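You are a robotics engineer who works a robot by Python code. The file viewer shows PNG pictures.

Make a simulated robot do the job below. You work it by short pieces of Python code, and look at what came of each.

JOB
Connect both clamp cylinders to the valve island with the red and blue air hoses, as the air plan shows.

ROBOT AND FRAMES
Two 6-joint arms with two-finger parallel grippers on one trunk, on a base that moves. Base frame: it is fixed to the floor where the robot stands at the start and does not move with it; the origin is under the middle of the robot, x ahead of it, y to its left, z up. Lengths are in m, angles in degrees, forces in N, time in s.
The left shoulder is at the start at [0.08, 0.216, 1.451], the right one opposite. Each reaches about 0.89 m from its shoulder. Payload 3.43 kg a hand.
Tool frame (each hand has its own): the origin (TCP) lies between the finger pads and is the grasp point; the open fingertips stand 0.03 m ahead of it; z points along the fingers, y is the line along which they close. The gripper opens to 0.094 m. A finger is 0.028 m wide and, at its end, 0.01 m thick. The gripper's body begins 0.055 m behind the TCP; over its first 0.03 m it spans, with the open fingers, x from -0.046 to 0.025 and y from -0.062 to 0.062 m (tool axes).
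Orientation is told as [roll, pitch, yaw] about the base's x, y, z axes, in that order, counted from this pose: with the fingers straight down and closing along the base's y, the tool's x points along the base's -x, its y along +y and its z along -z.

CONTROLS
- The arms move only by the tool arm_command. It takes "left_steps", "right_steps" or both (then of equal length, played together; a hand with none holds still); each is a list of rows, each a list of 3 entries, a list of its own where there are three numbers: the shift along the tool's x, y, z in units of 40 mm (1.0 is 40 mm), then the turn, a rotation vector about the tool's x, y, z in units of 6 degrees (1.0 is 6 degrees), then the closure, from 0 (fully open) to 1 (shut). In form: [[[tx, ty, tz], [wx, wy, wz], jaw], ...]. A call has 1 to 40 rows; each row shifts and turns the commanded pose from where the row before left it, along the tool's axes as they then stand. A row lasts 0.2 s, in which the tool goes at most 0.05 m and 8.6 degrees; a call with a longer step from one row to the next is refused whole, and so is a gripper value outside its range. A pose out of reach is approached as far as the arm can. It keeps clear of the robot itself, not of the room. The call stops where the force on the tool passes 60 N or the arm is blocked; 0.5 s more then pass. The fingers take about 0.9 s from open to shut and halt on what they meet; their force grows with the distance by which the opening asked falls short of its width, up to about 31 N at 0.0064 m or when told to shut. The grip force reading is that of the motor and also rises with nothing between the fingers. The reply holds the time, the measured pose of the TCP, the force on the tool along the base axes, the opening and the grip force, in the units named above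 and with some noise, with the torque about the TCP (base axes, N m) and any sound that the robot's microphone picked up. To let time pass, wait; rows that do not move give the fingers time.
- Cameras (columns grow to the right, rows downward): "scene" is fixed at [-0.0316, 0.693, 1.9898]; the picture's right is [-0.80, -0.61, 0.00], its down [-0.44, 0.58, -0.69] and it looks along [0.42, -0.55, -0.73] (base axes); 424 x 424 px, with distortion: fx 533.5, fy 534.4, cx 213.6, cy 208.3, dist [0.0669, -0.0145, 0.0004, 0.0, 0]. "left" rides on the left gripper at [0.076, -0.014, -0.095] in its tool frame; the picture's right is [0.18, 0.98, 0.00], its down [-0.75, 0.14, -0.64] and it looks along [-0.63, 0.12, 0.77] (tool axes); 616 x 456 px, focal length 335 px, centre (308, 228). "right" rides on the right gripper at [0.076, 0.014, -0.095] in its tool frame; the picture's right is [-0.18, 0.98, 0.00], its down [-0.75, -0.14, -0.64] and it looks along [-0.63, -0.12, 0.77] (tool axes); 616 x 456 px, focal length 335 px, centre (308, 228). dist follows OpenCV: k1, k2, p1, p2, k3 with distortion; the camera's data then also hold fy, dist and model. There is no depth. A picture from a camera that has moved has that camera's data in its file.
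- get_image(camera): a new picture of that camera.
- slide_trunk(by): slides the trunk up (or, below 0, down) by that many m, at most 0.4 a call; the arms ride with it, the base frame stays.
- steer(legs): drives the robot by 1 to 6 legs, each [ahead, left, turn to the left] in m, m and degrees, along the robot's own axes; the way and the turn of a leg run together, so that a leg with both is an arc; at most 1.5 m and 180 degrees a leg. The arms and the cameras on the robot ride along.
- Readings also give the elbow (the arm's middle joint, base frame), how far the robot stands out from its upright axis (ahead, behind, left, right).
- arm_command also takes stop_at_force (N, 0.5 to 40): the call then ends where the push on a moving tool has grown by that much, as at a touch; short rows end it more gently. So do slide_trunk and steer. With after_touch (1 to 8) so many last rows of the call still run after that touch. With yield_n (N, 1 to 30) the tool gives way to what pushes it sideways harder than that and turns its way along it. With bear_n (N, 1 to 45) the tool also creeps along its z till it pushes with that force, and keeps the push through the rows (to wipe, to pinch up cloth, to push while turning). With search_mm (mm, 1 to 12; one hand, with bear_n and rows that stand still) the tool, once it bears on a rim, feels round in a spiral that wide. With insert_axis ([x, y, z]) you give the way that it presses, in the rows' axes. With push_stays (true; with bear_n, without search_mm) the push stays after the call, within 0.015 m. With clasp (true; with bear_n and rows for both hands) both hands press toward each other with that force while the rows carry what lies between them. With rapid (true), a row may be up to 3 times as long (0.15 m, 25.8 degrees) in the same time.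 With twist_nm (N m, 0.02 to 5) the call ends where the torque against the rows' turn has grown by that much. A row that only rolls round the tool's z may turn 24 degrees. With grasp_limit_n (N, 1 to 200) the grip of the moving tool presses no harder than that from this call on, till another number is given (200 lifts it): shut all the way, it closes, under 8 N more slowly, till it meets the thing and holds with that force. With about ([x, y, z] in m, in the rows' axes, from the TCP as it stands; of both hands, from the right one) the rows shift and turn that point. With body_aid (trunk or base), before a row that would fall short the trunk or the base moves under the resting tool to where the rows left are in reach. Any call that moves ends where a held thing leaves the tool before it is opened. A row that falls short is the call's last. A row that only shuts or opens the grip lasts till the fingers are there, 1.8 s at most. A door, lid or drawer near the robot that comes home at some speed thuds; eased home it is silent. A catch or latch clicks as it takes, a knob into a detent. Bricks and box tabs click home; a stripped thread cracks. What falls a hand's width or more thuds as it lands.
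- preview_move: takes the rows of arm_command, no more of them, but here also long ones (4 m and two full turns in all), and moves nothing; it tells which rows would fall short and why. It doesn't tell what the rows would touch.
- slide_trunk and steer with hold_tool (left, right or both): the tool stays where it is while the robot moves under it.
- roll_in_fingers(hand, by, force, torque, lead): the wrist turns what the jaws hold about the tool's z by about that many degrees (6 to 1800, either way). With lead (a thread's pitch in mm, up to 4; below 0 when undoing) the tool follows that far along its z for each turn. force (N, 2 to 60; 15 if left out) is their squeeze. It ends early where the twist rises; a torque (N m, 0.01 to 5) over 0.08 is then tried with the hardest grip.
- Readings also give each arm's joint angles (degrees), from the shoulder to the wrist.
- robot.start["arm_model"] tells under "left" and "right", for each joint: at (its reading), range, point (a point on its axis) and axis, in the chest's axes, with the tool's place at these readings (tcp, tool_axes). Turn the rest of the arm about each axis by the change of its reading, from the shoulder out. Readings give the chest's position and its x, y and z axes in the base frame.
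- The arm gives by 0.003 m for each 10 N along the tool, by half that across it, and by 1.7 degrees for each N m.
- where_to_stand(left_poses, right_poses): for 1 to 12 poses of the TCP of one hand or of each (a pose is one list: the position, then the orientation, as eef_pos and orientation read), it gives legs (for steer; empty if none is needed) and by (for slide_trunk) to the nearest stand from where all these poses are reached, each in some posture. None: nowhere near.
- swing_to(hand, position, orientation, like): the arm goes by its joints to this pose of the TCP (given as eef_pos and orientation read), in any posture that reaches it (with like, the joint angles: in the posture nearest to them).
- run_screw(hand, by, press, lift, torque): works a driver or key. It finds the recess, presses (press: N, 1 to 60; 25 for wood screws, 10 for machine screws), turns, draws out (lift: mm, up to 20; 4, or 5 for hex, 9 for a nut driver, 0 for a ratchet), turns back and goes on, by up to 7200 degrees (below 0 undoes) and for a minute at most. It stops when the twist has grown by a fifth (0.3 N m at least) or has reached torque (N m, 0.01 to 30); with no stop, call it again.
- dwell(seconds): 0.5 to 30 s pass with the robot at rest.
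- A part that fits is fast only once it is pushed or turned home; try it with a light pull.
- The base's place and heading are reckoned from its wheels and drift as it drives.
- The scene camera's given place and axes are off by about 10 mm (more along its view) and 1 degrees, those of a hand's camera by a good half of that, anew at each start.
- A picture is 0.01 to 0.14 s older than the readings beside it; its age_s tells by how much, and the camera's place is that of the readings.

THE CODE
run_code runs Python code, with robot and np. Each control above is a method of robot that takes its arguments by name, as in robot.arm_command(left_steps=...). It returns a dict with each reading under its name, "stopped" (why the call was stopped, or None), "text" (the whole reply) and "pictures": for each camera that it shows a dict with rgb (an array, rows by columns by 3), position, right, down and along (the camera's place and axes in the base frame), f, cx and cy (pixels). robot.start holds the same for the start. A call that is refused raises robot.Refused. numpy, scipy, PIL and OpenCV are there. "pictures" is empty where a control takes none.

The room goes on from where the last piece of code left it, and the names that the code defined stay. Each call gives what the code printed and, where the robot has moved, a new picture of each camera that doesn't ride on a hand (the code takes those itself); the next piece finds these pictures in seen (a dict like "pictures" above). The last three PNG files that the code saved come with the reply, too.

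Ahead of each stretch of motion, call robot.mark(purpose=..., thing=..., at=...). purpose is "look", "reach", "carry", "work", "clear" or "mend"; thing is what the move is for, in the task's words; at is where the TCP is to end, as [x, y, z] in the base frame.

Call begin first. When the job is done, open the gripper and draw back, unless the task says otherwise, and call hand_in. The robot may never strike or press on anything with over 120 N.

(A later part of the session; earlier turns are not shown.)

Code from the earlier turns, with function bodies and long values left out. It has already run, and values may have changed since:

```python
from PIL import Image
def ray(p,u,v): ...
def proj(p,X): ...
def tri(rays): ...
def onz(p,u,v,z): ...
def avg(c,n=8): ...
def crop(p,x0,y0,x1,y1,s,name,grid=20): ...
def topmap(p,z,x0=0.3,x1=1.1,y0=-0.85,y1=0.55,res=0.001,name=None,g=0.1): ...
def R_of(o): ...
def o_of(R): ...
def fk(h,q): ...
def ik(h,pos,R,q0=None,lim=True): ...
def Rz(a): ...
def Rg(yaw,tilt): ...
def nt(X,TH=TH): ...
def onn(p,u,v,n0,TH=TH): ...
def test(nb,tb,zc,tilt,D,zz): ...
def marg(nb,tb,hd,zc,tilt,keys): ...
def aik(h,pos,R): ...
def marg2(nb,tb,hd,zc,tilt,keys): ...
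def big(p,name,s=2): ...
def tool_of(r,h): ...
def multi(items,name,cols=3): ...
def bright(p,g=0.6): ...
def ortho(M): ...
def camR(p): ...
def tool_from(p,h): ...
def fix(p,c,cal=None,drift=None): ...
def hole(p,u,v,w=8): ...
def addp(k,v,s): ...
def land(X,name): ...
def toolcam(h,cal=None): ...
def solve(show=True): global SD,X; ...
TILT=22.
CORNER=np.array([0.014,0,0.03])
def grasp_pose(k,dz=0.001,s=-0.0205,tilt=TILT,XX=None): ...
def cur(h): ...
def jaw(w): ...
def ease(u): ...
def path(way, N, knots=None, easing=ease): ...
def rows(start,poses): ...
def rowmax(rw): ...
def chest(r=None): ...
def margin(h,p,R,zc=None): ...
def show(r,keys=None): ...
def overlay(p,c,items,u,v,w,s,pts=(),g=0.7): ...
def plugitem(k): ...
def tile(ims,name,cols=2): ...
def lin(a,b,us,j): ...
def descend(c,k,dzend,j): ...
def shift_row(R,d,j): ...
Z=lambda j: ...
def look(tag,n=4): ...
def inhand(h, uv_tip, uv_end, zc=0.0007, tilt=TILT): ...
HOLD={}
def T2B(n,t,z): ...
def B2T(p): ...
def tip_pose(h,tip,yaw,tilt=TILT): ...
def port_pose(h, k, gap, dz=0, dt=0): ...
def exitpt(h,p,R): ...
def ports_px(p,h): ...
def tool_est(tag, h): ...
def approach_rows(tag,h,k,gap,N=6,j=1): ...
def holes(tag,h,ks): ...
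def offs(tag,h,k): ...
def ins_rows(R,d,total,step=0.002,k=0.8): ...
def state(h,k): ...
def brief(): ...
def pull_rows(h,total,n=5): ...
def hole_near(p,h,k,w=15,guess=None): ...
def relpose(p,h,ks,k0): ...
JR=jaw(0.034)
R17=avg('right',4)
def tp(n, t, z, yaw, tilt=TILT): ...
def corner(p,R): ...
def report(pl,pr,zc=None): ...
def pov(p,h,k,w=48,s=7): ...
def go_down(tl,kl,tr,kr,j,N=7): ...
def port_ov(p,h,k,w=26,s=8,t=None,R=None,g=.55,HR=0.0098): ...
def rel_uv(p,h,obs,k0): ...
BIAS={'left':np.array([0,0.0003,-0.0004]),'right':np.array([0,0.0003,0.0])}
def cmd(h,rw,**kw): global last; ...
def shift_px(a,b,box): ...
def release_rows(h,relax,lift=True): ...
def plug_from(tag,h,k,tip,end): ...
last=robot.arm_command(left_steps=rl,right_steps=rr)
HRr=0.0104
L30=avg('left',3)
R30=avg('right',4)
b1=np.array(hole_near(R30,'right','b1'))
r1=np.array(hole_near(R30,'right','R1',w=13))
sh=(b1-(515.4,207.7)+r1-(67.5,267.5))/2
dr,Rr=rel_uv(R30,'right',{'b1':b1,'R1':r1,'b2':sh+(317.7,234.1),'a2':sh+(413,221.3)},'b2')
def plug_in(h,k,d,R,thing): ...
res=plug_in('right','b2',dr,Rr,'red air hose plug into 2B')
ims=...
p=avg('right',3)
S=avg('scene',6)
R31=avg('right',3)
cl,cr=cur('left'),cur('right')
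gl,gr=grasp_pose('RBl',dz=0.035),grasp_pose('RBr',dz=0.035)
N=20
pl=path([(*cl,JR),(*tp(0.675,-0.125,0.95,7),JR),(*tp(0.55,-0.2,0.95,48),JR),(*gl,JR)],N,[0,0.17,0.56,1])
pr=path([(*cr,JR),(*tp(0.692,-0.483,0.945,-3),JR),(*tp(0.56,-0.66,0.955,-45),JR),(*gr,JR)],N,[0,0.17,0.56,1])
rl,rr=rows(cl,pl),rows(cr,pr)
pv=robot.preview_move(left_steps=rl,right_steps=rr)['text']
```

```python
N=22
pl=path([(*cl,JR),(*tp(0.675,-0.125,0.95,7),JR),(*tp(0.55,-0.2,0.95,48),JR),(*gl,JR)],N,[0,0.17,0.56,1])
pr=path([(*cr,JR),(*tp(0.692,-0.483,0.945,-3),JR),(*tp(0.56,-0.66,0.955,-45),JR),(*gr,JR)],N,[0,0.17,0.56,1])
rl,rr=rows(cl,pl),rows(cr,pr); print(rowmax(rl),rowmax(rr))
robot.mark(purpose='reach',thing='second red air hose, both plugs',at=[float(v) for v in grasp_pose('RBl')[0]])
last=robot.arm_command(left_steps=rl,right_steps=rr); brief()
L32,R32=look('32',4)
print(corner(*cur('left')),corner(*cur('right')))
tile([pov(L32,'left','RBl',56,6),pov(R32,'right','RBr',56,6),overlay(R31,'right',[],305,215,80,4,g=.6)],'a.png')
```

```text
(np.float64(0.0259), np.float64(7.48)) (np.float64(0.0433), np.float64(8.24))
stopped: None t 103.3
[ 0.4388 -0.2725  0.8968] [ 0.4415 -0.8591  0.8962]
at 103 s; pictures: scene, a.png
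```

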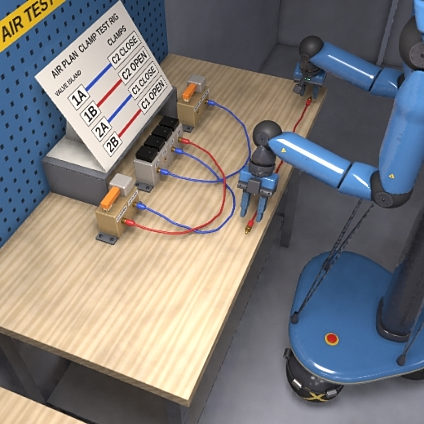

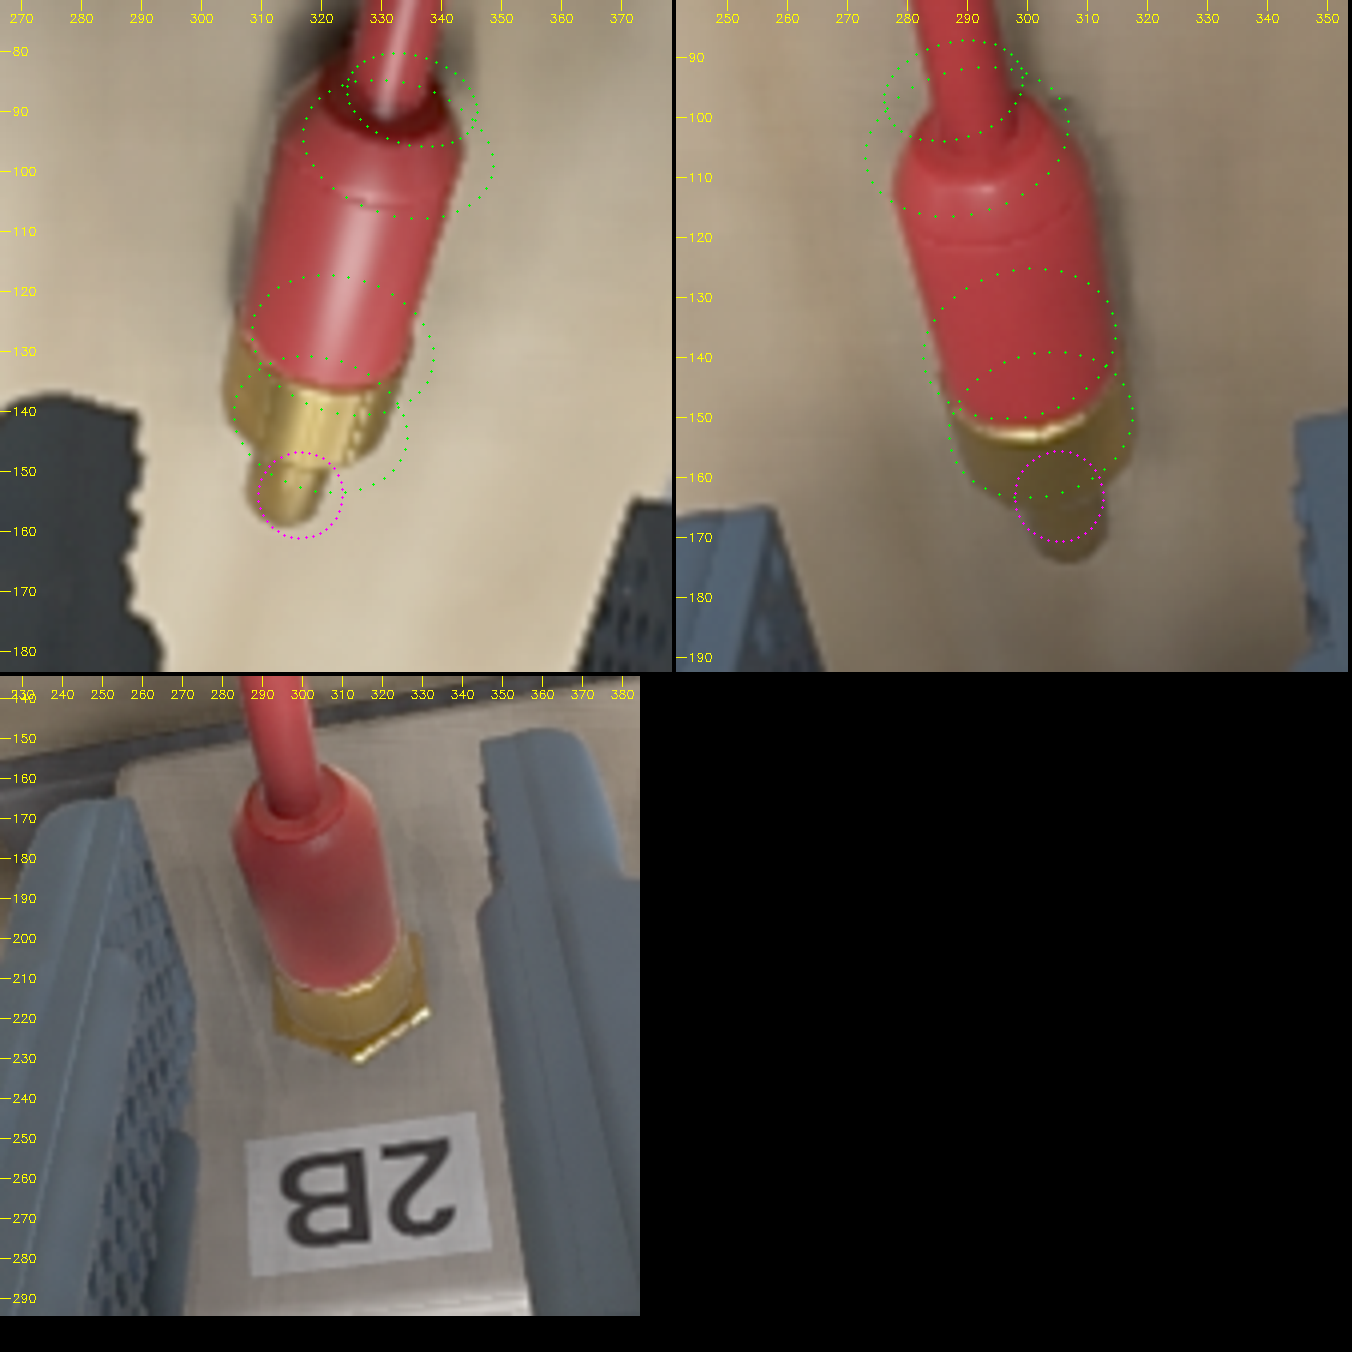

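```python
plug_from('L32','left','RBl',(314,152.8),(330.3,86.7)); plug_from('R32','right','RBr',(306.8,167.7),(291.5,101.3))
rl,rr=go_down('L32','RBl','R32','RBr',JR)
last=robot.arm_command(left_steps=rl,right_steps=rr); brief()
print(last['left_ft_force'],last['right_ft_force'])
L33=avg('left',4);R33=avg('right',4)
print(corner(*cur('left')),corner(*cur('right')))
tile([overlay(L33,'left',[],322,190,56,6,g=.6),overlay(R33,'right',[],305,195,56,6,g=.6)],'a.png')
```

```text
RBl len 0.0451 change [ 0.0021 -0.0002  0.8785]
RBr len 0.0461 change [ 0.0015 -0.003  -1.01  ]
left move [  3.4  -2.6 -36. ] yaw 1.0
right move [ -2.   -0.6 -35.4] yaw -1.3
stopped: None t 105.1
[-0.3, -0.5, 0.3] [0.0, -0.2, 0.7]
[ 0.442  -0.2755  0.8622] [ 0.44   -0.8598  0.8607]
at 105 s; pictures: scene, a.png
```

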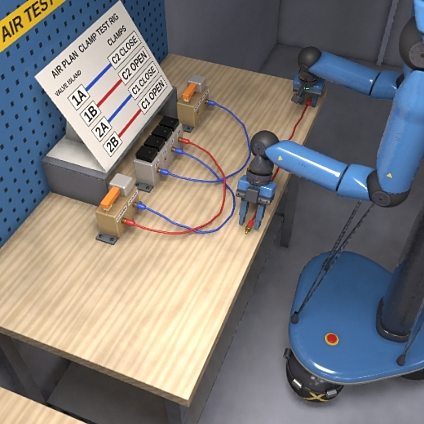

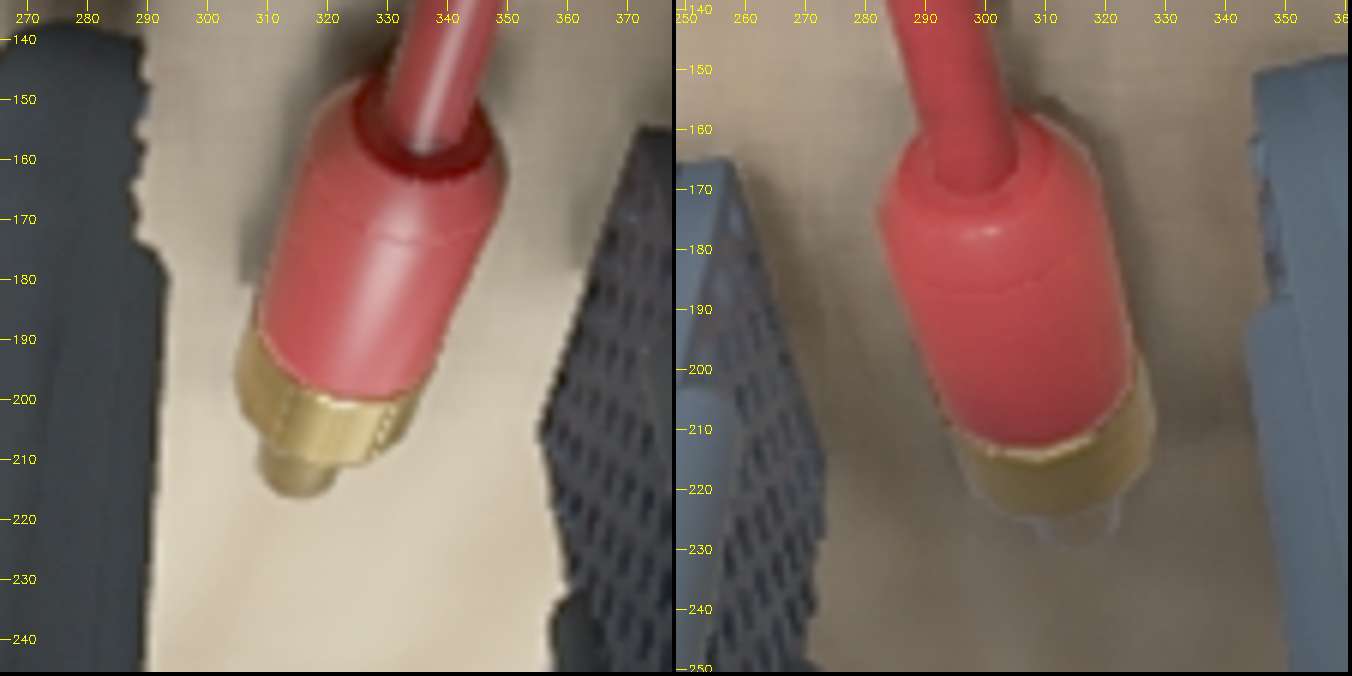

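```python
tl,Rl=tool_of(last,'left'); tr,Rr=tool_of(last,'right')
last=robot.arm_command(left_steps=[shift_row(Rl,[0,0,-0.001],0.72),Z(1)],right_steps=[Z(0.72),Z(1)]); brief(); print(last['left_width'],last['left_finger_force'],last['right_width'],last['right_finger_force'],last['left_ft_force'],last['right_ft_force'])
L34=avg('left',4);R34=avg('right',4)
cl,cr=cur('left'),cur('right'); print(corner(*cl),corner(*cr))
tile([overlay(L34,'left',[],322,190,56,6,g=.55),overlay(R34,'right',[],305,195,56,6,g=.55)],'a.png')
def plan4(N):
    wl=[(*cl,1),(*tp(0.447,-0.277,0.895,87),1),(*tp(0.53,-0.31,0.985,60),1),(*tp(0.64,-0.368,0.975,18),1),(*tp(0.682,-0.379,0.92,2),1),(*port_pose('left','b1',0.012),1)]
    wr=[(*cr,1),(*tp(0.445,-0.853,0.895,-88),1),(*tp(0.53,-0.79,0.985,-60),1),(*tp(0.64,-0.665,0.975,-18),1),(*tp(0.682,-0.632,0.92,-2),1),(*port_pose('right','R1',0.012),1)]
    kn=[0,0.11,0.38,0.68,0.89,1]
    return path(wl,N,kn),path(wr,N,kn)
pl,pr=plan4(26); rl,rr=rows(cl,pl),rows(cr,pr)
print(rowmax(rl),rowmax(rr)); report(pl,pr)
print([round(float(np.linalg.norm(exitpt('left',*a[:2])-exitpt('right',*b[:2]))),3) for a,b in zip([cl]+pl,[cr]+pr)])
print(robot.preview_move(left_steps=rl,right_steps=rr)['text'])
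```

```text
stopped: None t 106.3
0.0144 31.1 0.0145 31.3 [-0.6, -0.5, -0.1] [0.9, 0.2, -0.1]
[ 0.4422 -0.2745  0.8604] [ 0.4407 -0.8591  0.8611]
(np.float64(0.0265), np.float64(8.26)) (np.float64(0.0339), np.float64(8.23))
[ 0.442 -0.275  0.864] 90 (0.195, 97.5) | [ 0.441 -0.859  0.865] -90 (0.218, 89.3)
[ 0.443 -0.275  0.87 ] 90 (0.199, 98.3) | [ 0.441 -0.858  0.871] -90 (0.223, 90.3)
[ 0.444 -0.275  0.878] 89 (0.205, 99.4) | [ 0.442 -0.857  0.878] -89 (0.229, 91.5)
[ 0.445 -0.276  0.887] 88 (0.211, 100.7) | [ 0.444 -0.855  0.888] -89 (0.236, 93.0)
[ 0.448 -0.277  0.899] 87 (0.219, 102.1) | [ 0.446 -0.852  0.899] -88 (0.244, 94.7)
[ 0.454 -0.28   0.913] 84 (0.227, 103.8) | [ 0.452 -0.847  0.913] -85 (0.254, 96.8)
[ 0.465 -0.284  0.932] 81 (0.235, 105.7) | [ 0.463 -0.839  0.932] -82 (0.265, 99.3)
[ 0.48  -0.29   0.951] 76 (0.241, 107.3) | [ 0.479 -0.829  0.951] -77 (0.273, 101.8)
[ 0.498 -0.297  0.969] 70 (0.244, 108.3) | [ 0.497 -0.816  0.969] -71 (0.278, 103.8)
[ 0.517 -0.305  0.982] 64 (0.241, 108.1) | [ 0.517 -0.801  0.982] -64 (0.278, 104.7)
[ 0.535 -0.312  0.985] 58 (0.234, 106.3) | [ 0.535 -0.785  0.985] -58 (0.271, 103.8)
[ 0.555 -0.322  0.984] 51 (0.223, 103.5) | [ 0.555 -0.764  0.984] -51 (0.261, 102.2)
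[ 0.576 -0.335  0.983] 43 (0.211, 100.5) | [ 0.576 -0.739  0.983] -43 (0.248, 100.3)
[ 0.597 -0.347  0.981] 35 (0.197, 97.2) | [ 0.597 -0.713  0.981] -35 (0.234, 98.1)
[ 0.617 -0.358  0.979] 27 (0.183, 94.2) | [ 0.617 -0.69   0.979] -27 (0.218, 95.8)
[ 0.633 -0.366  0.976] 20 (0.171, 91.6) | [ 0.634 -0.671  0.976] -20 (0.204, 93.6)
[ 0.647 -0.37   0.972] 15 (0.16, 89.2) | [ 0.646 -0.659  0.972] -15 (0.192, 91.5)
[ 0.658 -0.373  0.961] 11 (0.146, 85.9) | [ 0.657 -0.65   0.961] -11 (0.177, 88.4)
[ 0.667 -0.375  0.947] 7 (0.132, 82.4) | [ 0.667 -0.642  0.946] -7 (0.162, 85.0)
[ 0.675 -0.377  0.933] 4 (0.119, 79.1) | [ 0.674 -0.637  0.933] -4 (0.148, 81.8)
[ 0.681 -0.379  0.922] 2 (0.108, 76.7) | [ 0.68  -0.633  0.922] -2 (0.137, 79.5)
[ 0.685 -0.38   0.915] 1 (0.101, 75.0) | [ 0.685 -0.63   0.916] -1 (0.129, 77.9)
[ 0.689 -0.38   0.91 ] 1 (0.095, 73.6) | [ 0.689 -0.629  0.911] -1 (0.123, 76.7)
[ 0.691 -0.38   0.906] 0 (0.091, 72.6) | [ 0.692 -0.628  0.907] 0 (0.119, 75.8)
[ 0.693 -0.38   0.903] 0 (0.088, 71.9) | [ 0.694 -0.627  0.904] 0 (0.116, 75.2)
[ 0.694 -0.379  0.901] 0 (0.086, 71.5) | [ 0.695 -0.627  0.903] 0 (0.114, 74.8)
[0.575, 0.575, 0.574, 0.572, 0.569, 0.565, 0.557, 0.545, 0.529, 0.51, 0.488, 0.465, 0.435, 0.398, 0.361, 0.328, 0.302, 0.287, 0.275, 0.266, 0.259, 0.254, 0.251, 0.249, 0.248, 0.248, 0.248]
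every row is in reach
at 106 s; pictures: scene, a.png
```

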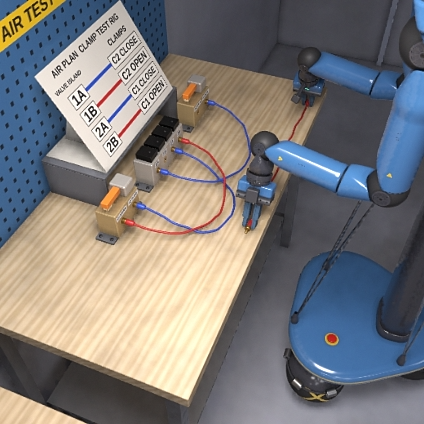

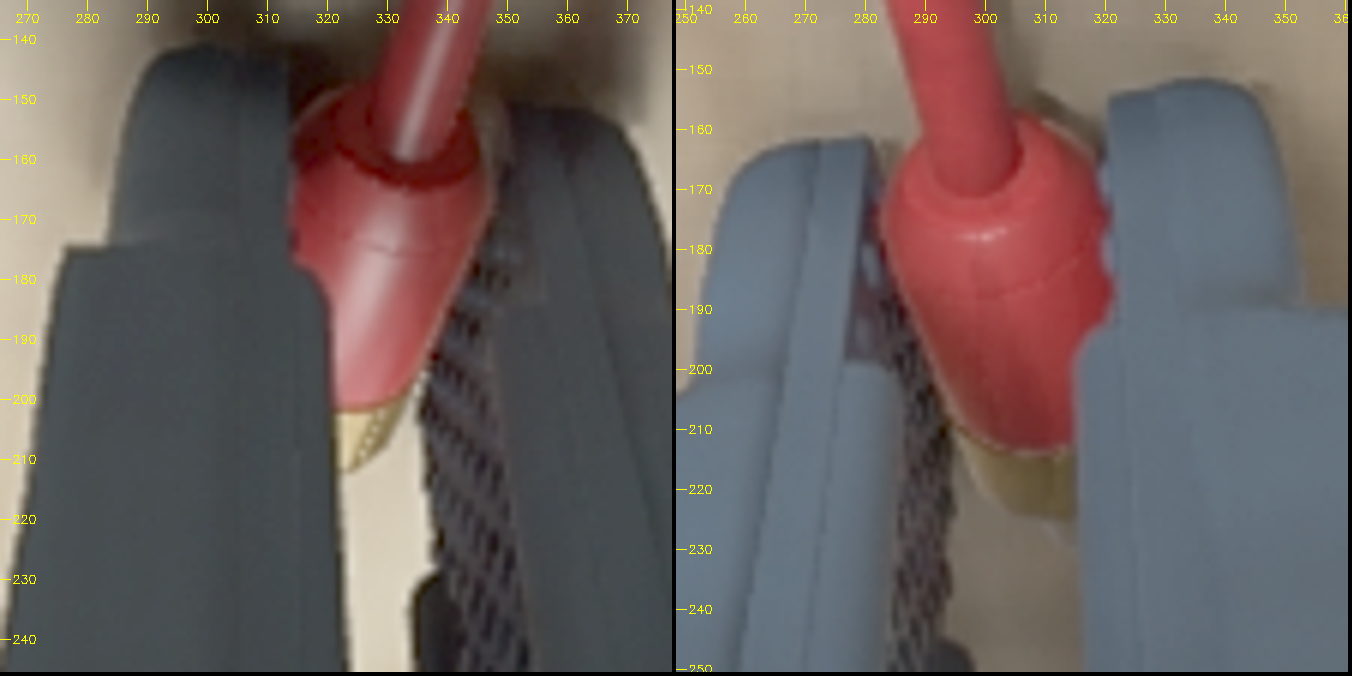

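```python
HOLD['left']=inhand('left',(312.6,211.3),(333.5,155.3),zc=0.0008)[0]; HOLD['right']=inhand('right',(314.7,223.2),(298,167),zc=0.0009)[0]
for h in HOLD: print(h,Rg(0,TILT)@(HOLD[h]-CORNER))
pl,pr=plan4(26); rl,rr=rows(cl,pl),rows(cr,pr)
robot.mark(purpose='carry',thing='red air hose to 1B and C2 OPEN',at=[float(v) for v in port_pose('left','b1',0)[0]])
last=robot.arm_command(left_steps=rl,right_steps=rr); brief(); state('left','b1'); state('right','R1')
L35=avg('left',5);R35=avg('right',5)
tile([crop(bright(L35,.7),0,0,616,456,1,None,50),crop(bright(R35,.7),0,0,616,456,1,None,50)],'a.png'); S=avg('scene',6); crop(S,90,60,320,290,4,'c.png')
tile([port_ov(L35,'left','a2',HR=HRr),port_ov(L35,'left','b2',HR=HRr),port_ov(L35,'left','a1',HR=HRr),port_ov(L35,'left','L2',HR=HRr),overlay(L35,'left',[],328,180,44,5,g=.45),overlay(R35,'right',[],305,195,44,5,g=.45),port_ov(R35,'right','R1',HR=HRr),port_ov(R35,'right','R2',HR=HRr),port_ov(R35,'right','b2',HR=HRr)],'b.png',3)
```

```text
left [ 0.0431 -0.0003  0.007 ]
right [ 0.0427 -0.0011  0.0069]
stopped: None t 112.0
left b1 port-tip mm [16.4  0.1  2.4] force ntz [-0.7 -0.3 -0.2] torque [ 0.03 -0.03 -0.02] w 0.0145
right R1 port-tip mm [17.2 -0.6  3.2] force ntz [-0.5 -0.4 -0.8] torque [-0.01 -0.03 -0.01] w 0.0144
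at 112 s; pictures: scene, a.png, c.png, b.png
```

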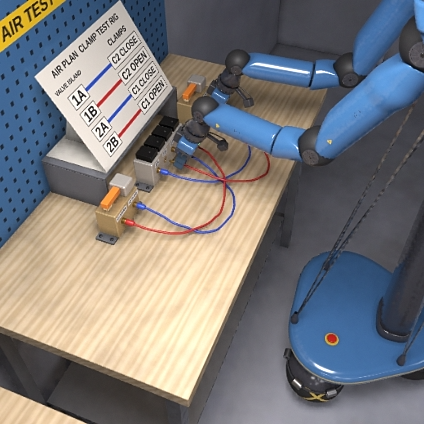

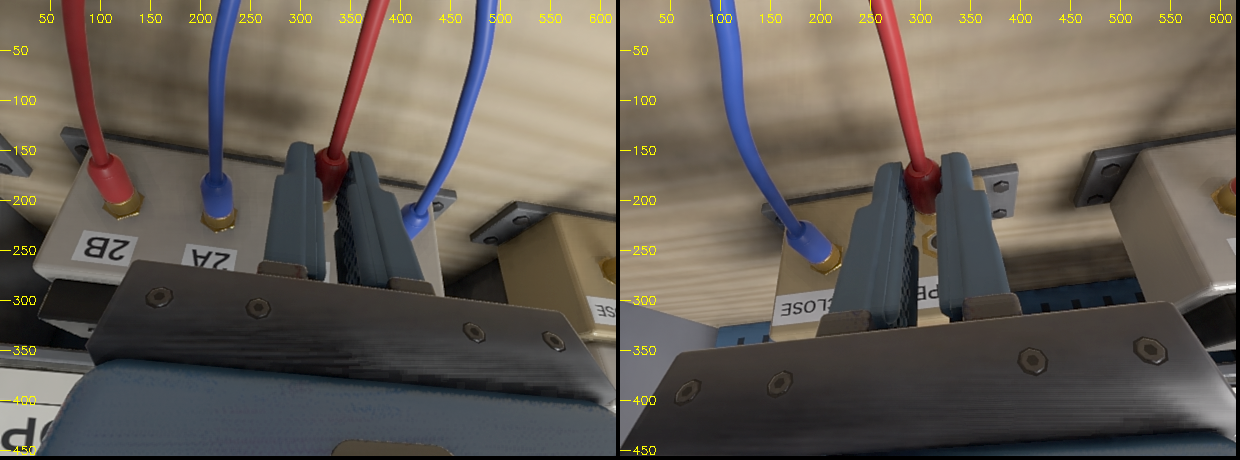

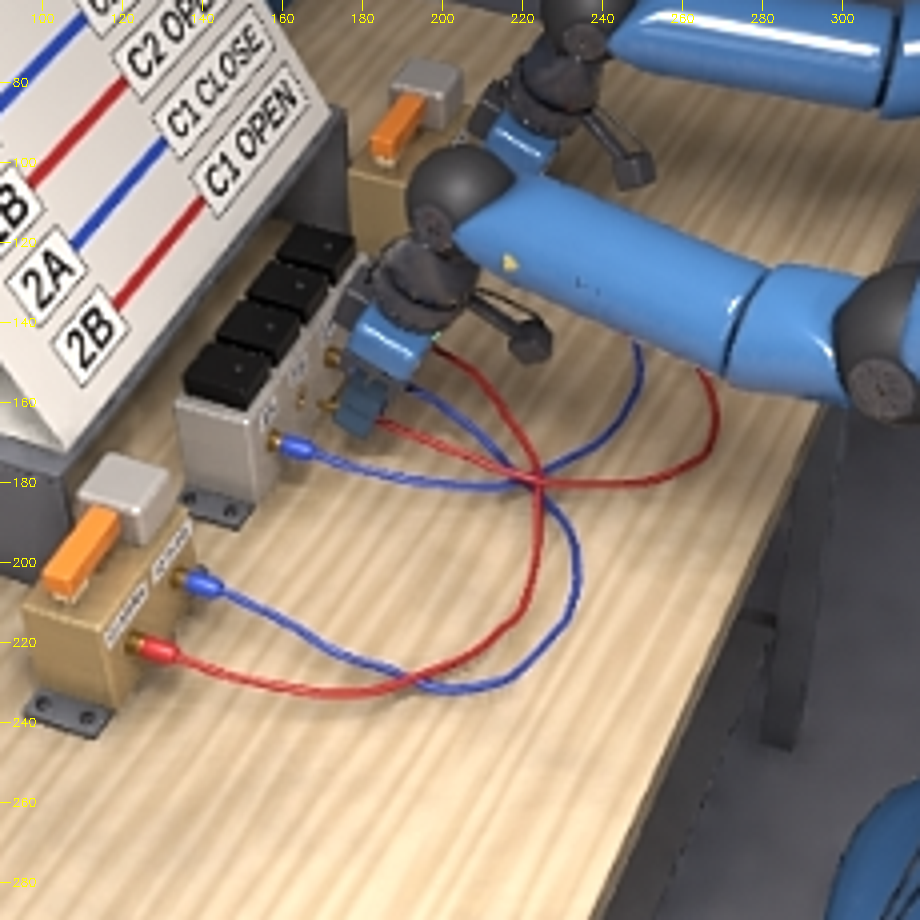

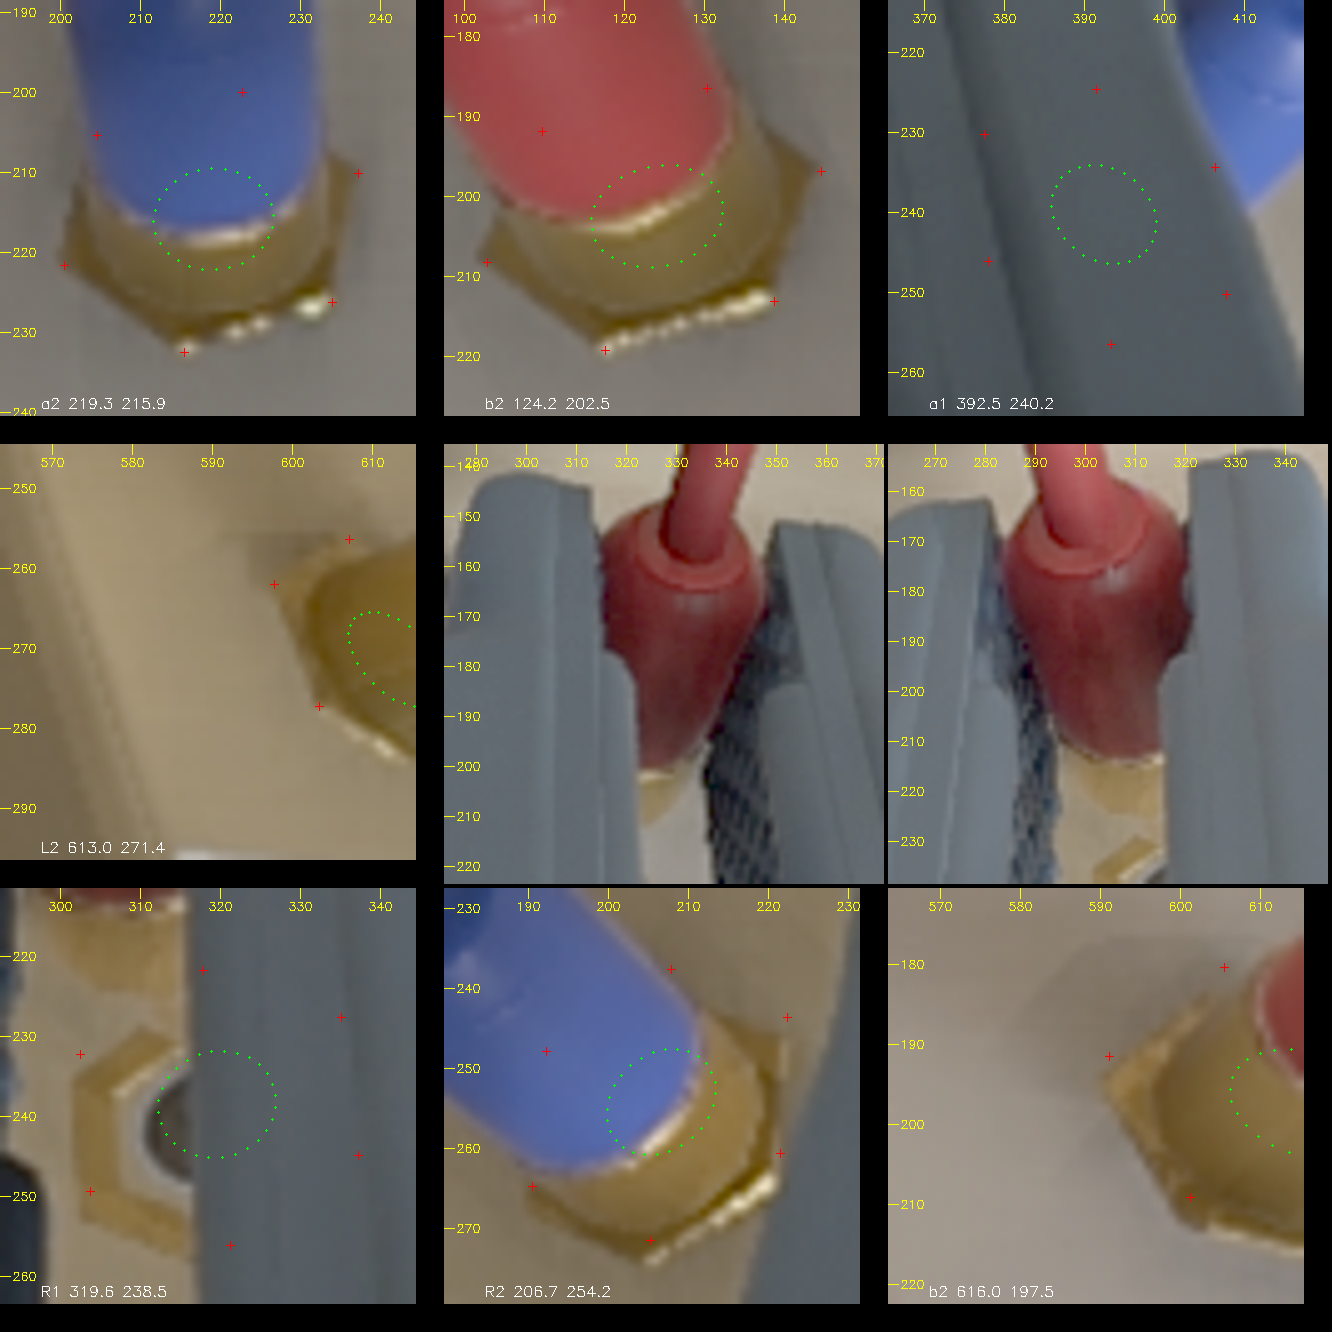

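```python
dl,Rl=rel_uv(L35,'left',{'a2':(219.3,215.7),'b2':(124,202.2),'L2':(613,271.2)},'b1')
res=plug_in('left','b1',dl,Rl,'red air hose plug into 1B')
if res:
    tile([overlay(p,'left',[],300,200,110,3,g=.5) for p in res if p is not None]+[overlay(p,'left',[],326,200,22,10,g=.55) for p in res if p is not None],'a.png')
    if res[1] is not None: print(shift_px(res[0],res[1],(160,180,255,255)))
```

```text
left b1 port-tip [16.2  0.7  1.6] [  0.13 -21.83  16.48]
stopped: None t 113.3
left b1 port-tip mm [-1.3  0.7 -1.1] force ntz [-1.  -0.4 -0.5] torque [ 0.02  0.05 -0.02] w 0.0145
stopped: None t 115.0
  > heard: snap
left b1 port-tip mm [-11.   -0.4   0.4] force ntz [-19.9  -0.5   1.5] torque [ 0.02  0.34 -0.02] w 0.0145
stopped: None t 116.3
  > left_mean force: [4.57, 0.75, -2.57]
  > right_mean force: [-0.02, -0.25, -0.24]
left b1 port-tip mm [-11.2   0.3   0.1] force ntz [ 6.9 -0.7 -2.9] torque [-0.   -0.01 -0.04] w 0.0142
[0.02 0.35]
at 116 s; pictures: scene, a.png
```

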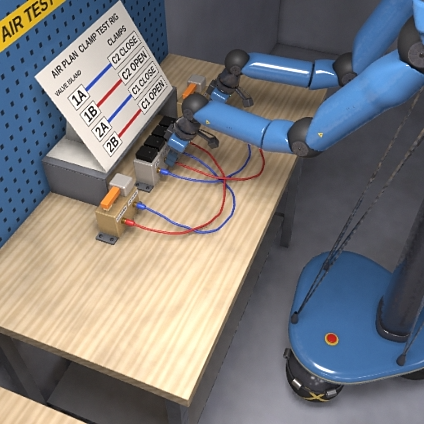

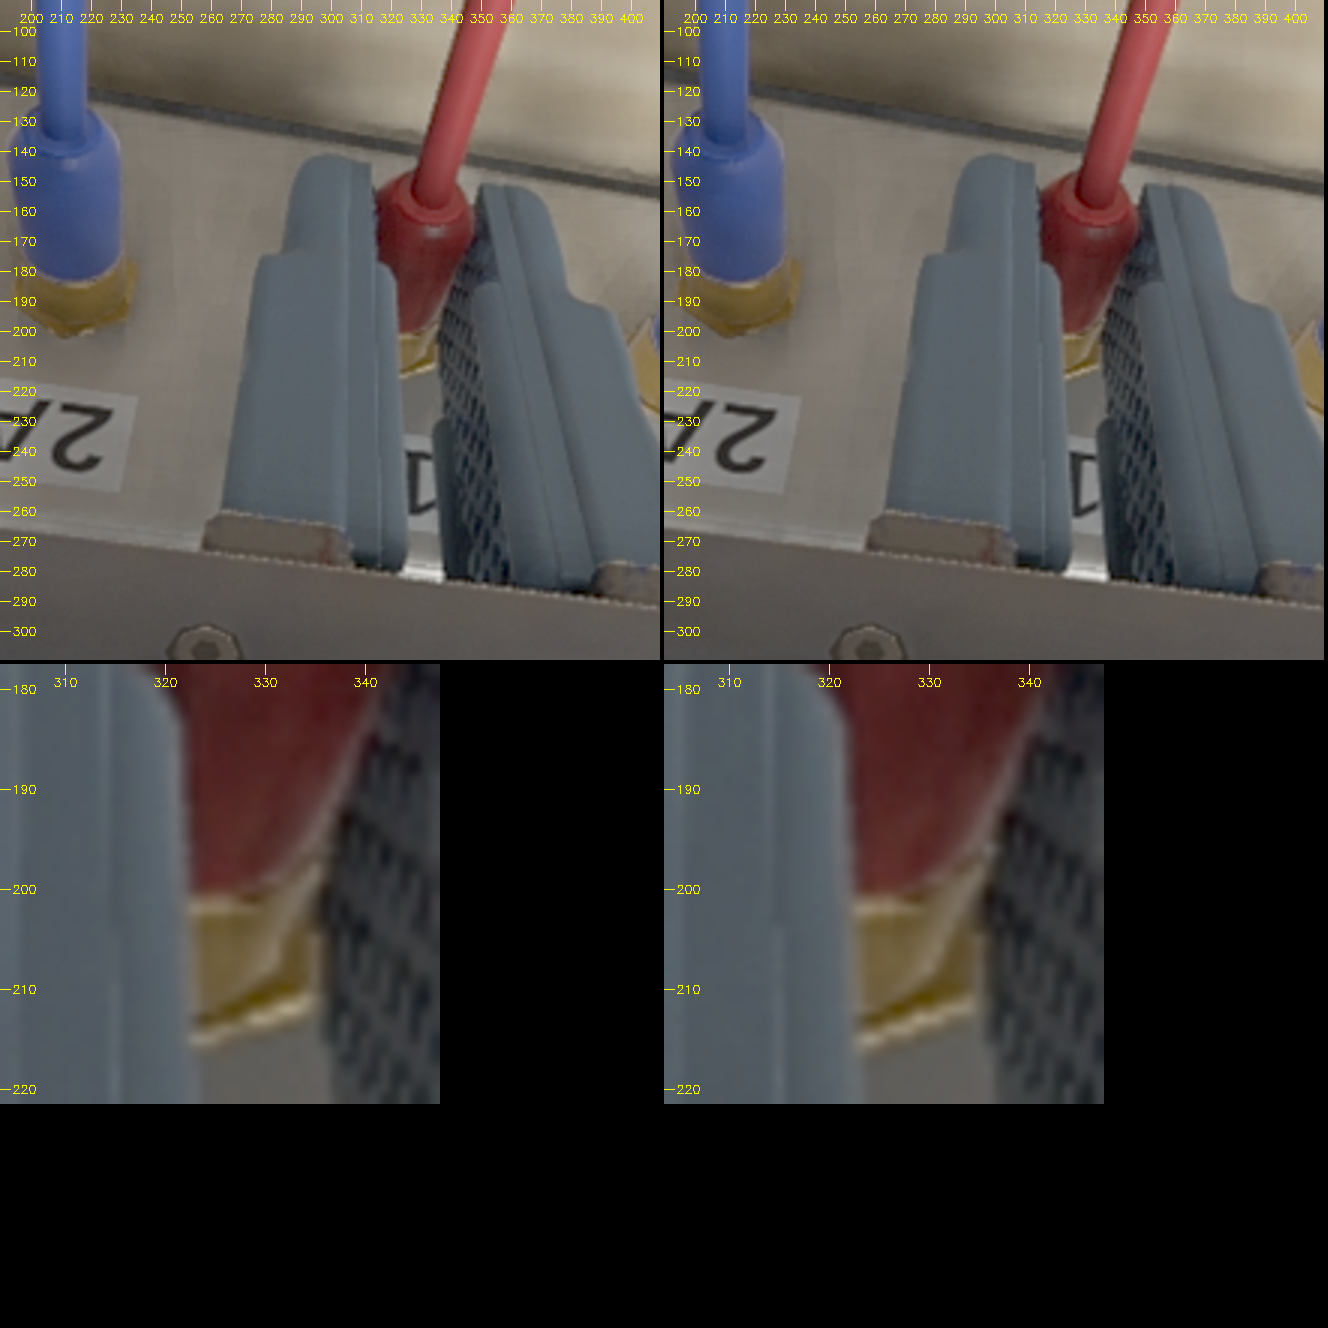

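```python
robot.mark(purpose='clear',thing='red air hose at 1B',at=[float(v) for v in port_pose('left','b1',0,dz=0.02)[0]])
cmd('left',release_rows('left',0.0025)); print(last['left_width'])
L36=avg('left',3); R36=avg('right',4)
sh=shift_px(R35,R36,(160,250,200,330)); sh2=shift_px(R35,R36,(450,130,540,260)); print(sh,sh2); assert np.abs(sh).max()<3
s0=(sh+sh2)/2
dr,Rr=rel_uv(R36,'right',{'R1':s0+(318.5,241.7),'R2':sh+(205.8,257),'b2':sh2+(614.8,200.7)},'R1')
res=plug_in('right','R1',dr,Rr,'red air hose plug into C2 OPEN')
ims=[overlay(L36,'left',[],300,185,110,3,g=.6)]
if res:
    ims+=[overlay(p,'right',[],305,205,34,9,g=.5) for p in res if p is not None]
    if res[1] is not None: print(shift_px(res[0],res[1],(140,190,215,300)))
tile(ims,'a.png')
```

```text
stopped: None t 118.2
0.0345
[ 0.14 -1.45] [-0.63 -1.46]
right R1 port-tip [15.5 -0.4  1.9] [  0.25 -21.81  16.1 ]
stopped: None t 119.5
right R1 port-tip mm [-0.3  2.2  0.5] force ntz [-1.3 -1.3 -1.6] torque [-0.04  0.07 -0.07] w 0.0144
stopped: None t 121.3
  > heard: snap
right R1 port-tip mm [-12.5   1.6   0.5] force ntz [-15.2  -2.4   0.7] torque [-0.02  0.33 -0.11] w 0.0144
stopped: None t 122.6
  > left_mean force: [-0.19, -0.39, 0.14]
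  > right_mean force: [8.96, 0.37, -2.71]
right R1 port-tip mm [-11.5   1.4   1.3] force ntz [ 9.6 -2.4 -3.7] torque [-0.08 -0.06 -0.09] w 0.0144
[0.66 1.02]
at 123 s; pictures: scene, a.png
```

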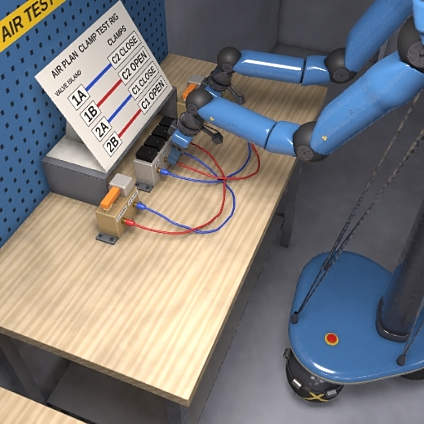

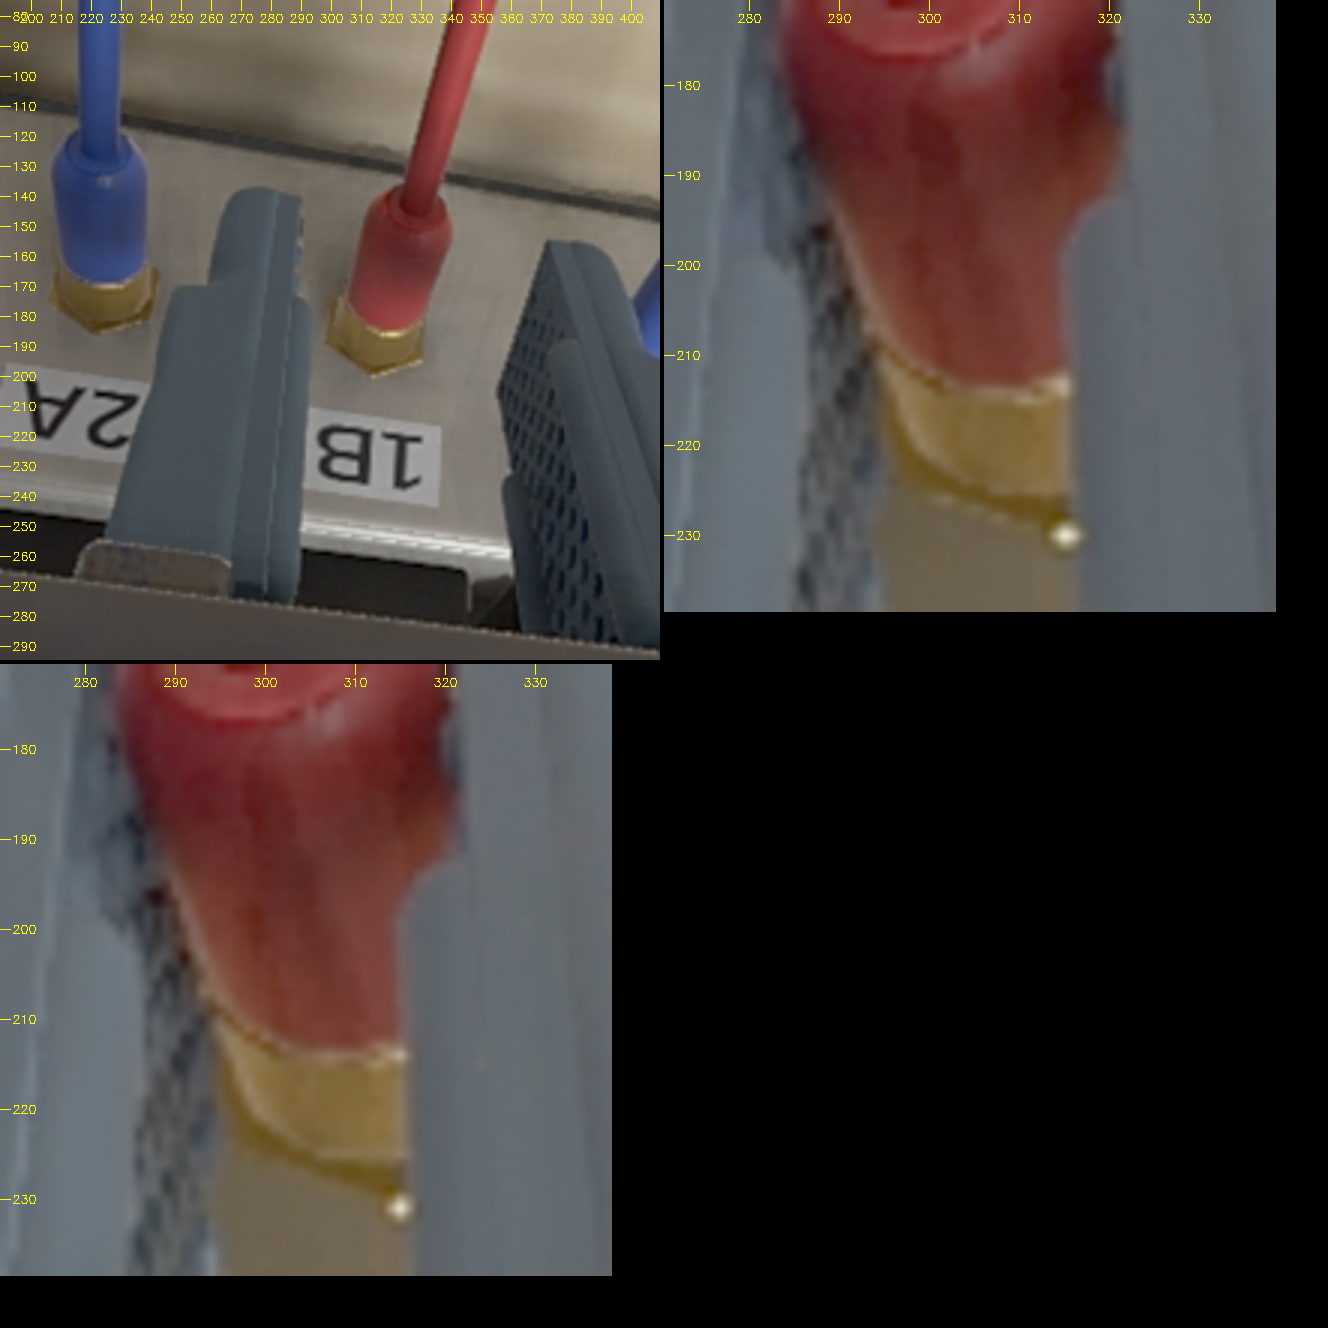

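```python
t,R=tool_of(last,'right')
cmd('right',[shift_row(R,T2B(0.0024,0,0),1)]*2); state('right','R1')
p=avg('right',6); print(shift_px(res[0],p,(140,190,215,300)))
tile([overlay(q,'right',[],308,218,18,16,g=.5) for q in (res[0],res[1],p,R17)],'a.png')
```

```text
stopped: None t 123.3
right R1 port-tip mm [-11.4   1.4   1.3] force ntz [ 0.8 -2.1 -4.6] torque [-0.03  0.07 -0.04] w 0.0144
[0.42 0.69]
at 123 s; pictures: scene, a.png
```

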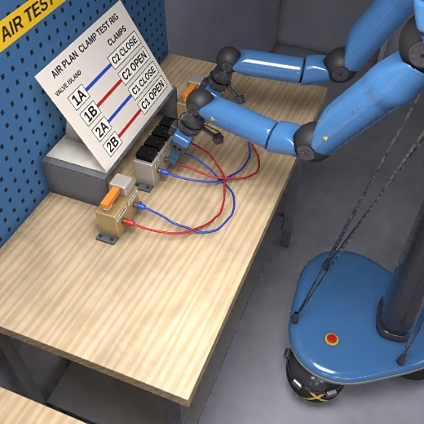

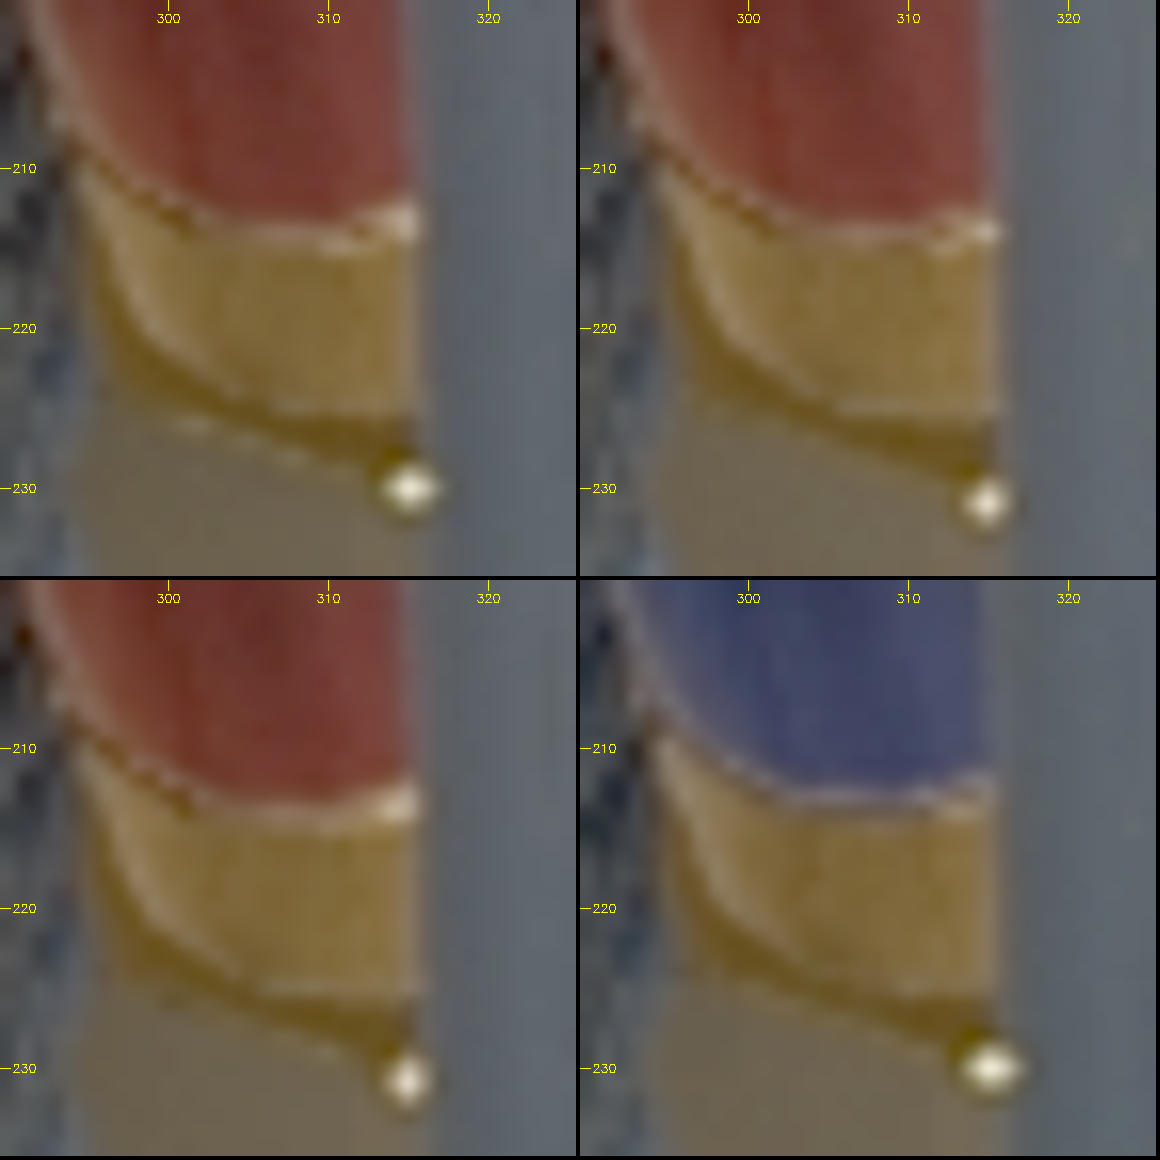

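```python
robot.mark(purpose='clear',thing='red air hose at C2 OPEN',at=[float(v) for v in tp(0.62,-0.63,1.01,0)[0]])
cmd('right',[Z(JR)]); assert last['right_width']>0.028
cl,cr=cur('left'),cur('right')
N=11
pl=path([(*cl,JR),(*tp(0.685,-0.378,0.96,0),JR),(*tp(0.62,-0.36,1.01,0),0)],N,[0,0.4,1])
pr=path([(*cr,JR),(*tp(0.69,-0.628,0.955,0),JR),(*tp(0.62,-0.64,1.01,0),0)],N,[0,0.4,1])
rl,rr=rows(cl,pl)+[Z(0)],rows(cr,pr)+[Z(0)]; print(rowmax(rl),rowmax(rr))
last=robot.arm_command(left_steps=rl,right_steps=rr); show(last)
LF=avg('left',5);RF=avg('right',5);SF=avg('scene',10)
Image.fromarray(np.rot90(bright(LF,.75)['rgb'],2)).resize((1232,912),Image.LANCZOS).save('a.png')
Image.fromarray(np.rot90(bright(RF,.75)['rgb'],2)).resize((1232,912),Image.LANCZOS).save('b.png')
crop(SF,30,0,300,270,4,'c.png');
```

```text
stopped: None t 124.8
  > left_mean force: [0.05, -0.3, -0.02]
  > right_mean force: [-0.62, -0.38, 0.11]
(np.float64(0.0163), np.float64(0.04)) (np.float64(0.0182), np.float64(0.2))
stopped: None
time: 127.6
left_eef_pos: [0.6975, -0.1718, 1.0445]
left_orientation: [0.1, -22.1, 16.0]
left_ft_force: [-0.2, 0.5, 0.6]
left_ft_torque: [-0.03, 0.02, 0.01]
left_width: 0.0938
left_finger_force: 0.1
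left_joint angles: [-13.6, 12.9, 0.0, 104.8, -3.2, -95.9, 7.3]
right_eef_pos: [0.7753, -0.4402, 1.0432]
right_orientation: [-0.1, -22.4, 16.6]
right_ft_force: [-0.3, 0.6, -0.1]
right_ft_torque: [-0.01, 0.01, -0.02]
right_width: 0.094
right_finger_force: 0.1
right_joint angles: [-8.5, 7.8, 0.0, 111.4, -5.1, -97.3, 11.6]
left joints allow a turn about the tool's z of: [180.0, -160.0]
right joints allow a turn about the tool's z of: [160.0, -180.0]
robot x, y, heading: [0.2166, -0.4787, 21.5]
chest position: [0.2177, -0.4785, 1.4648]
at 128 s; pictures: scene, a.png, b.png, c.png
```

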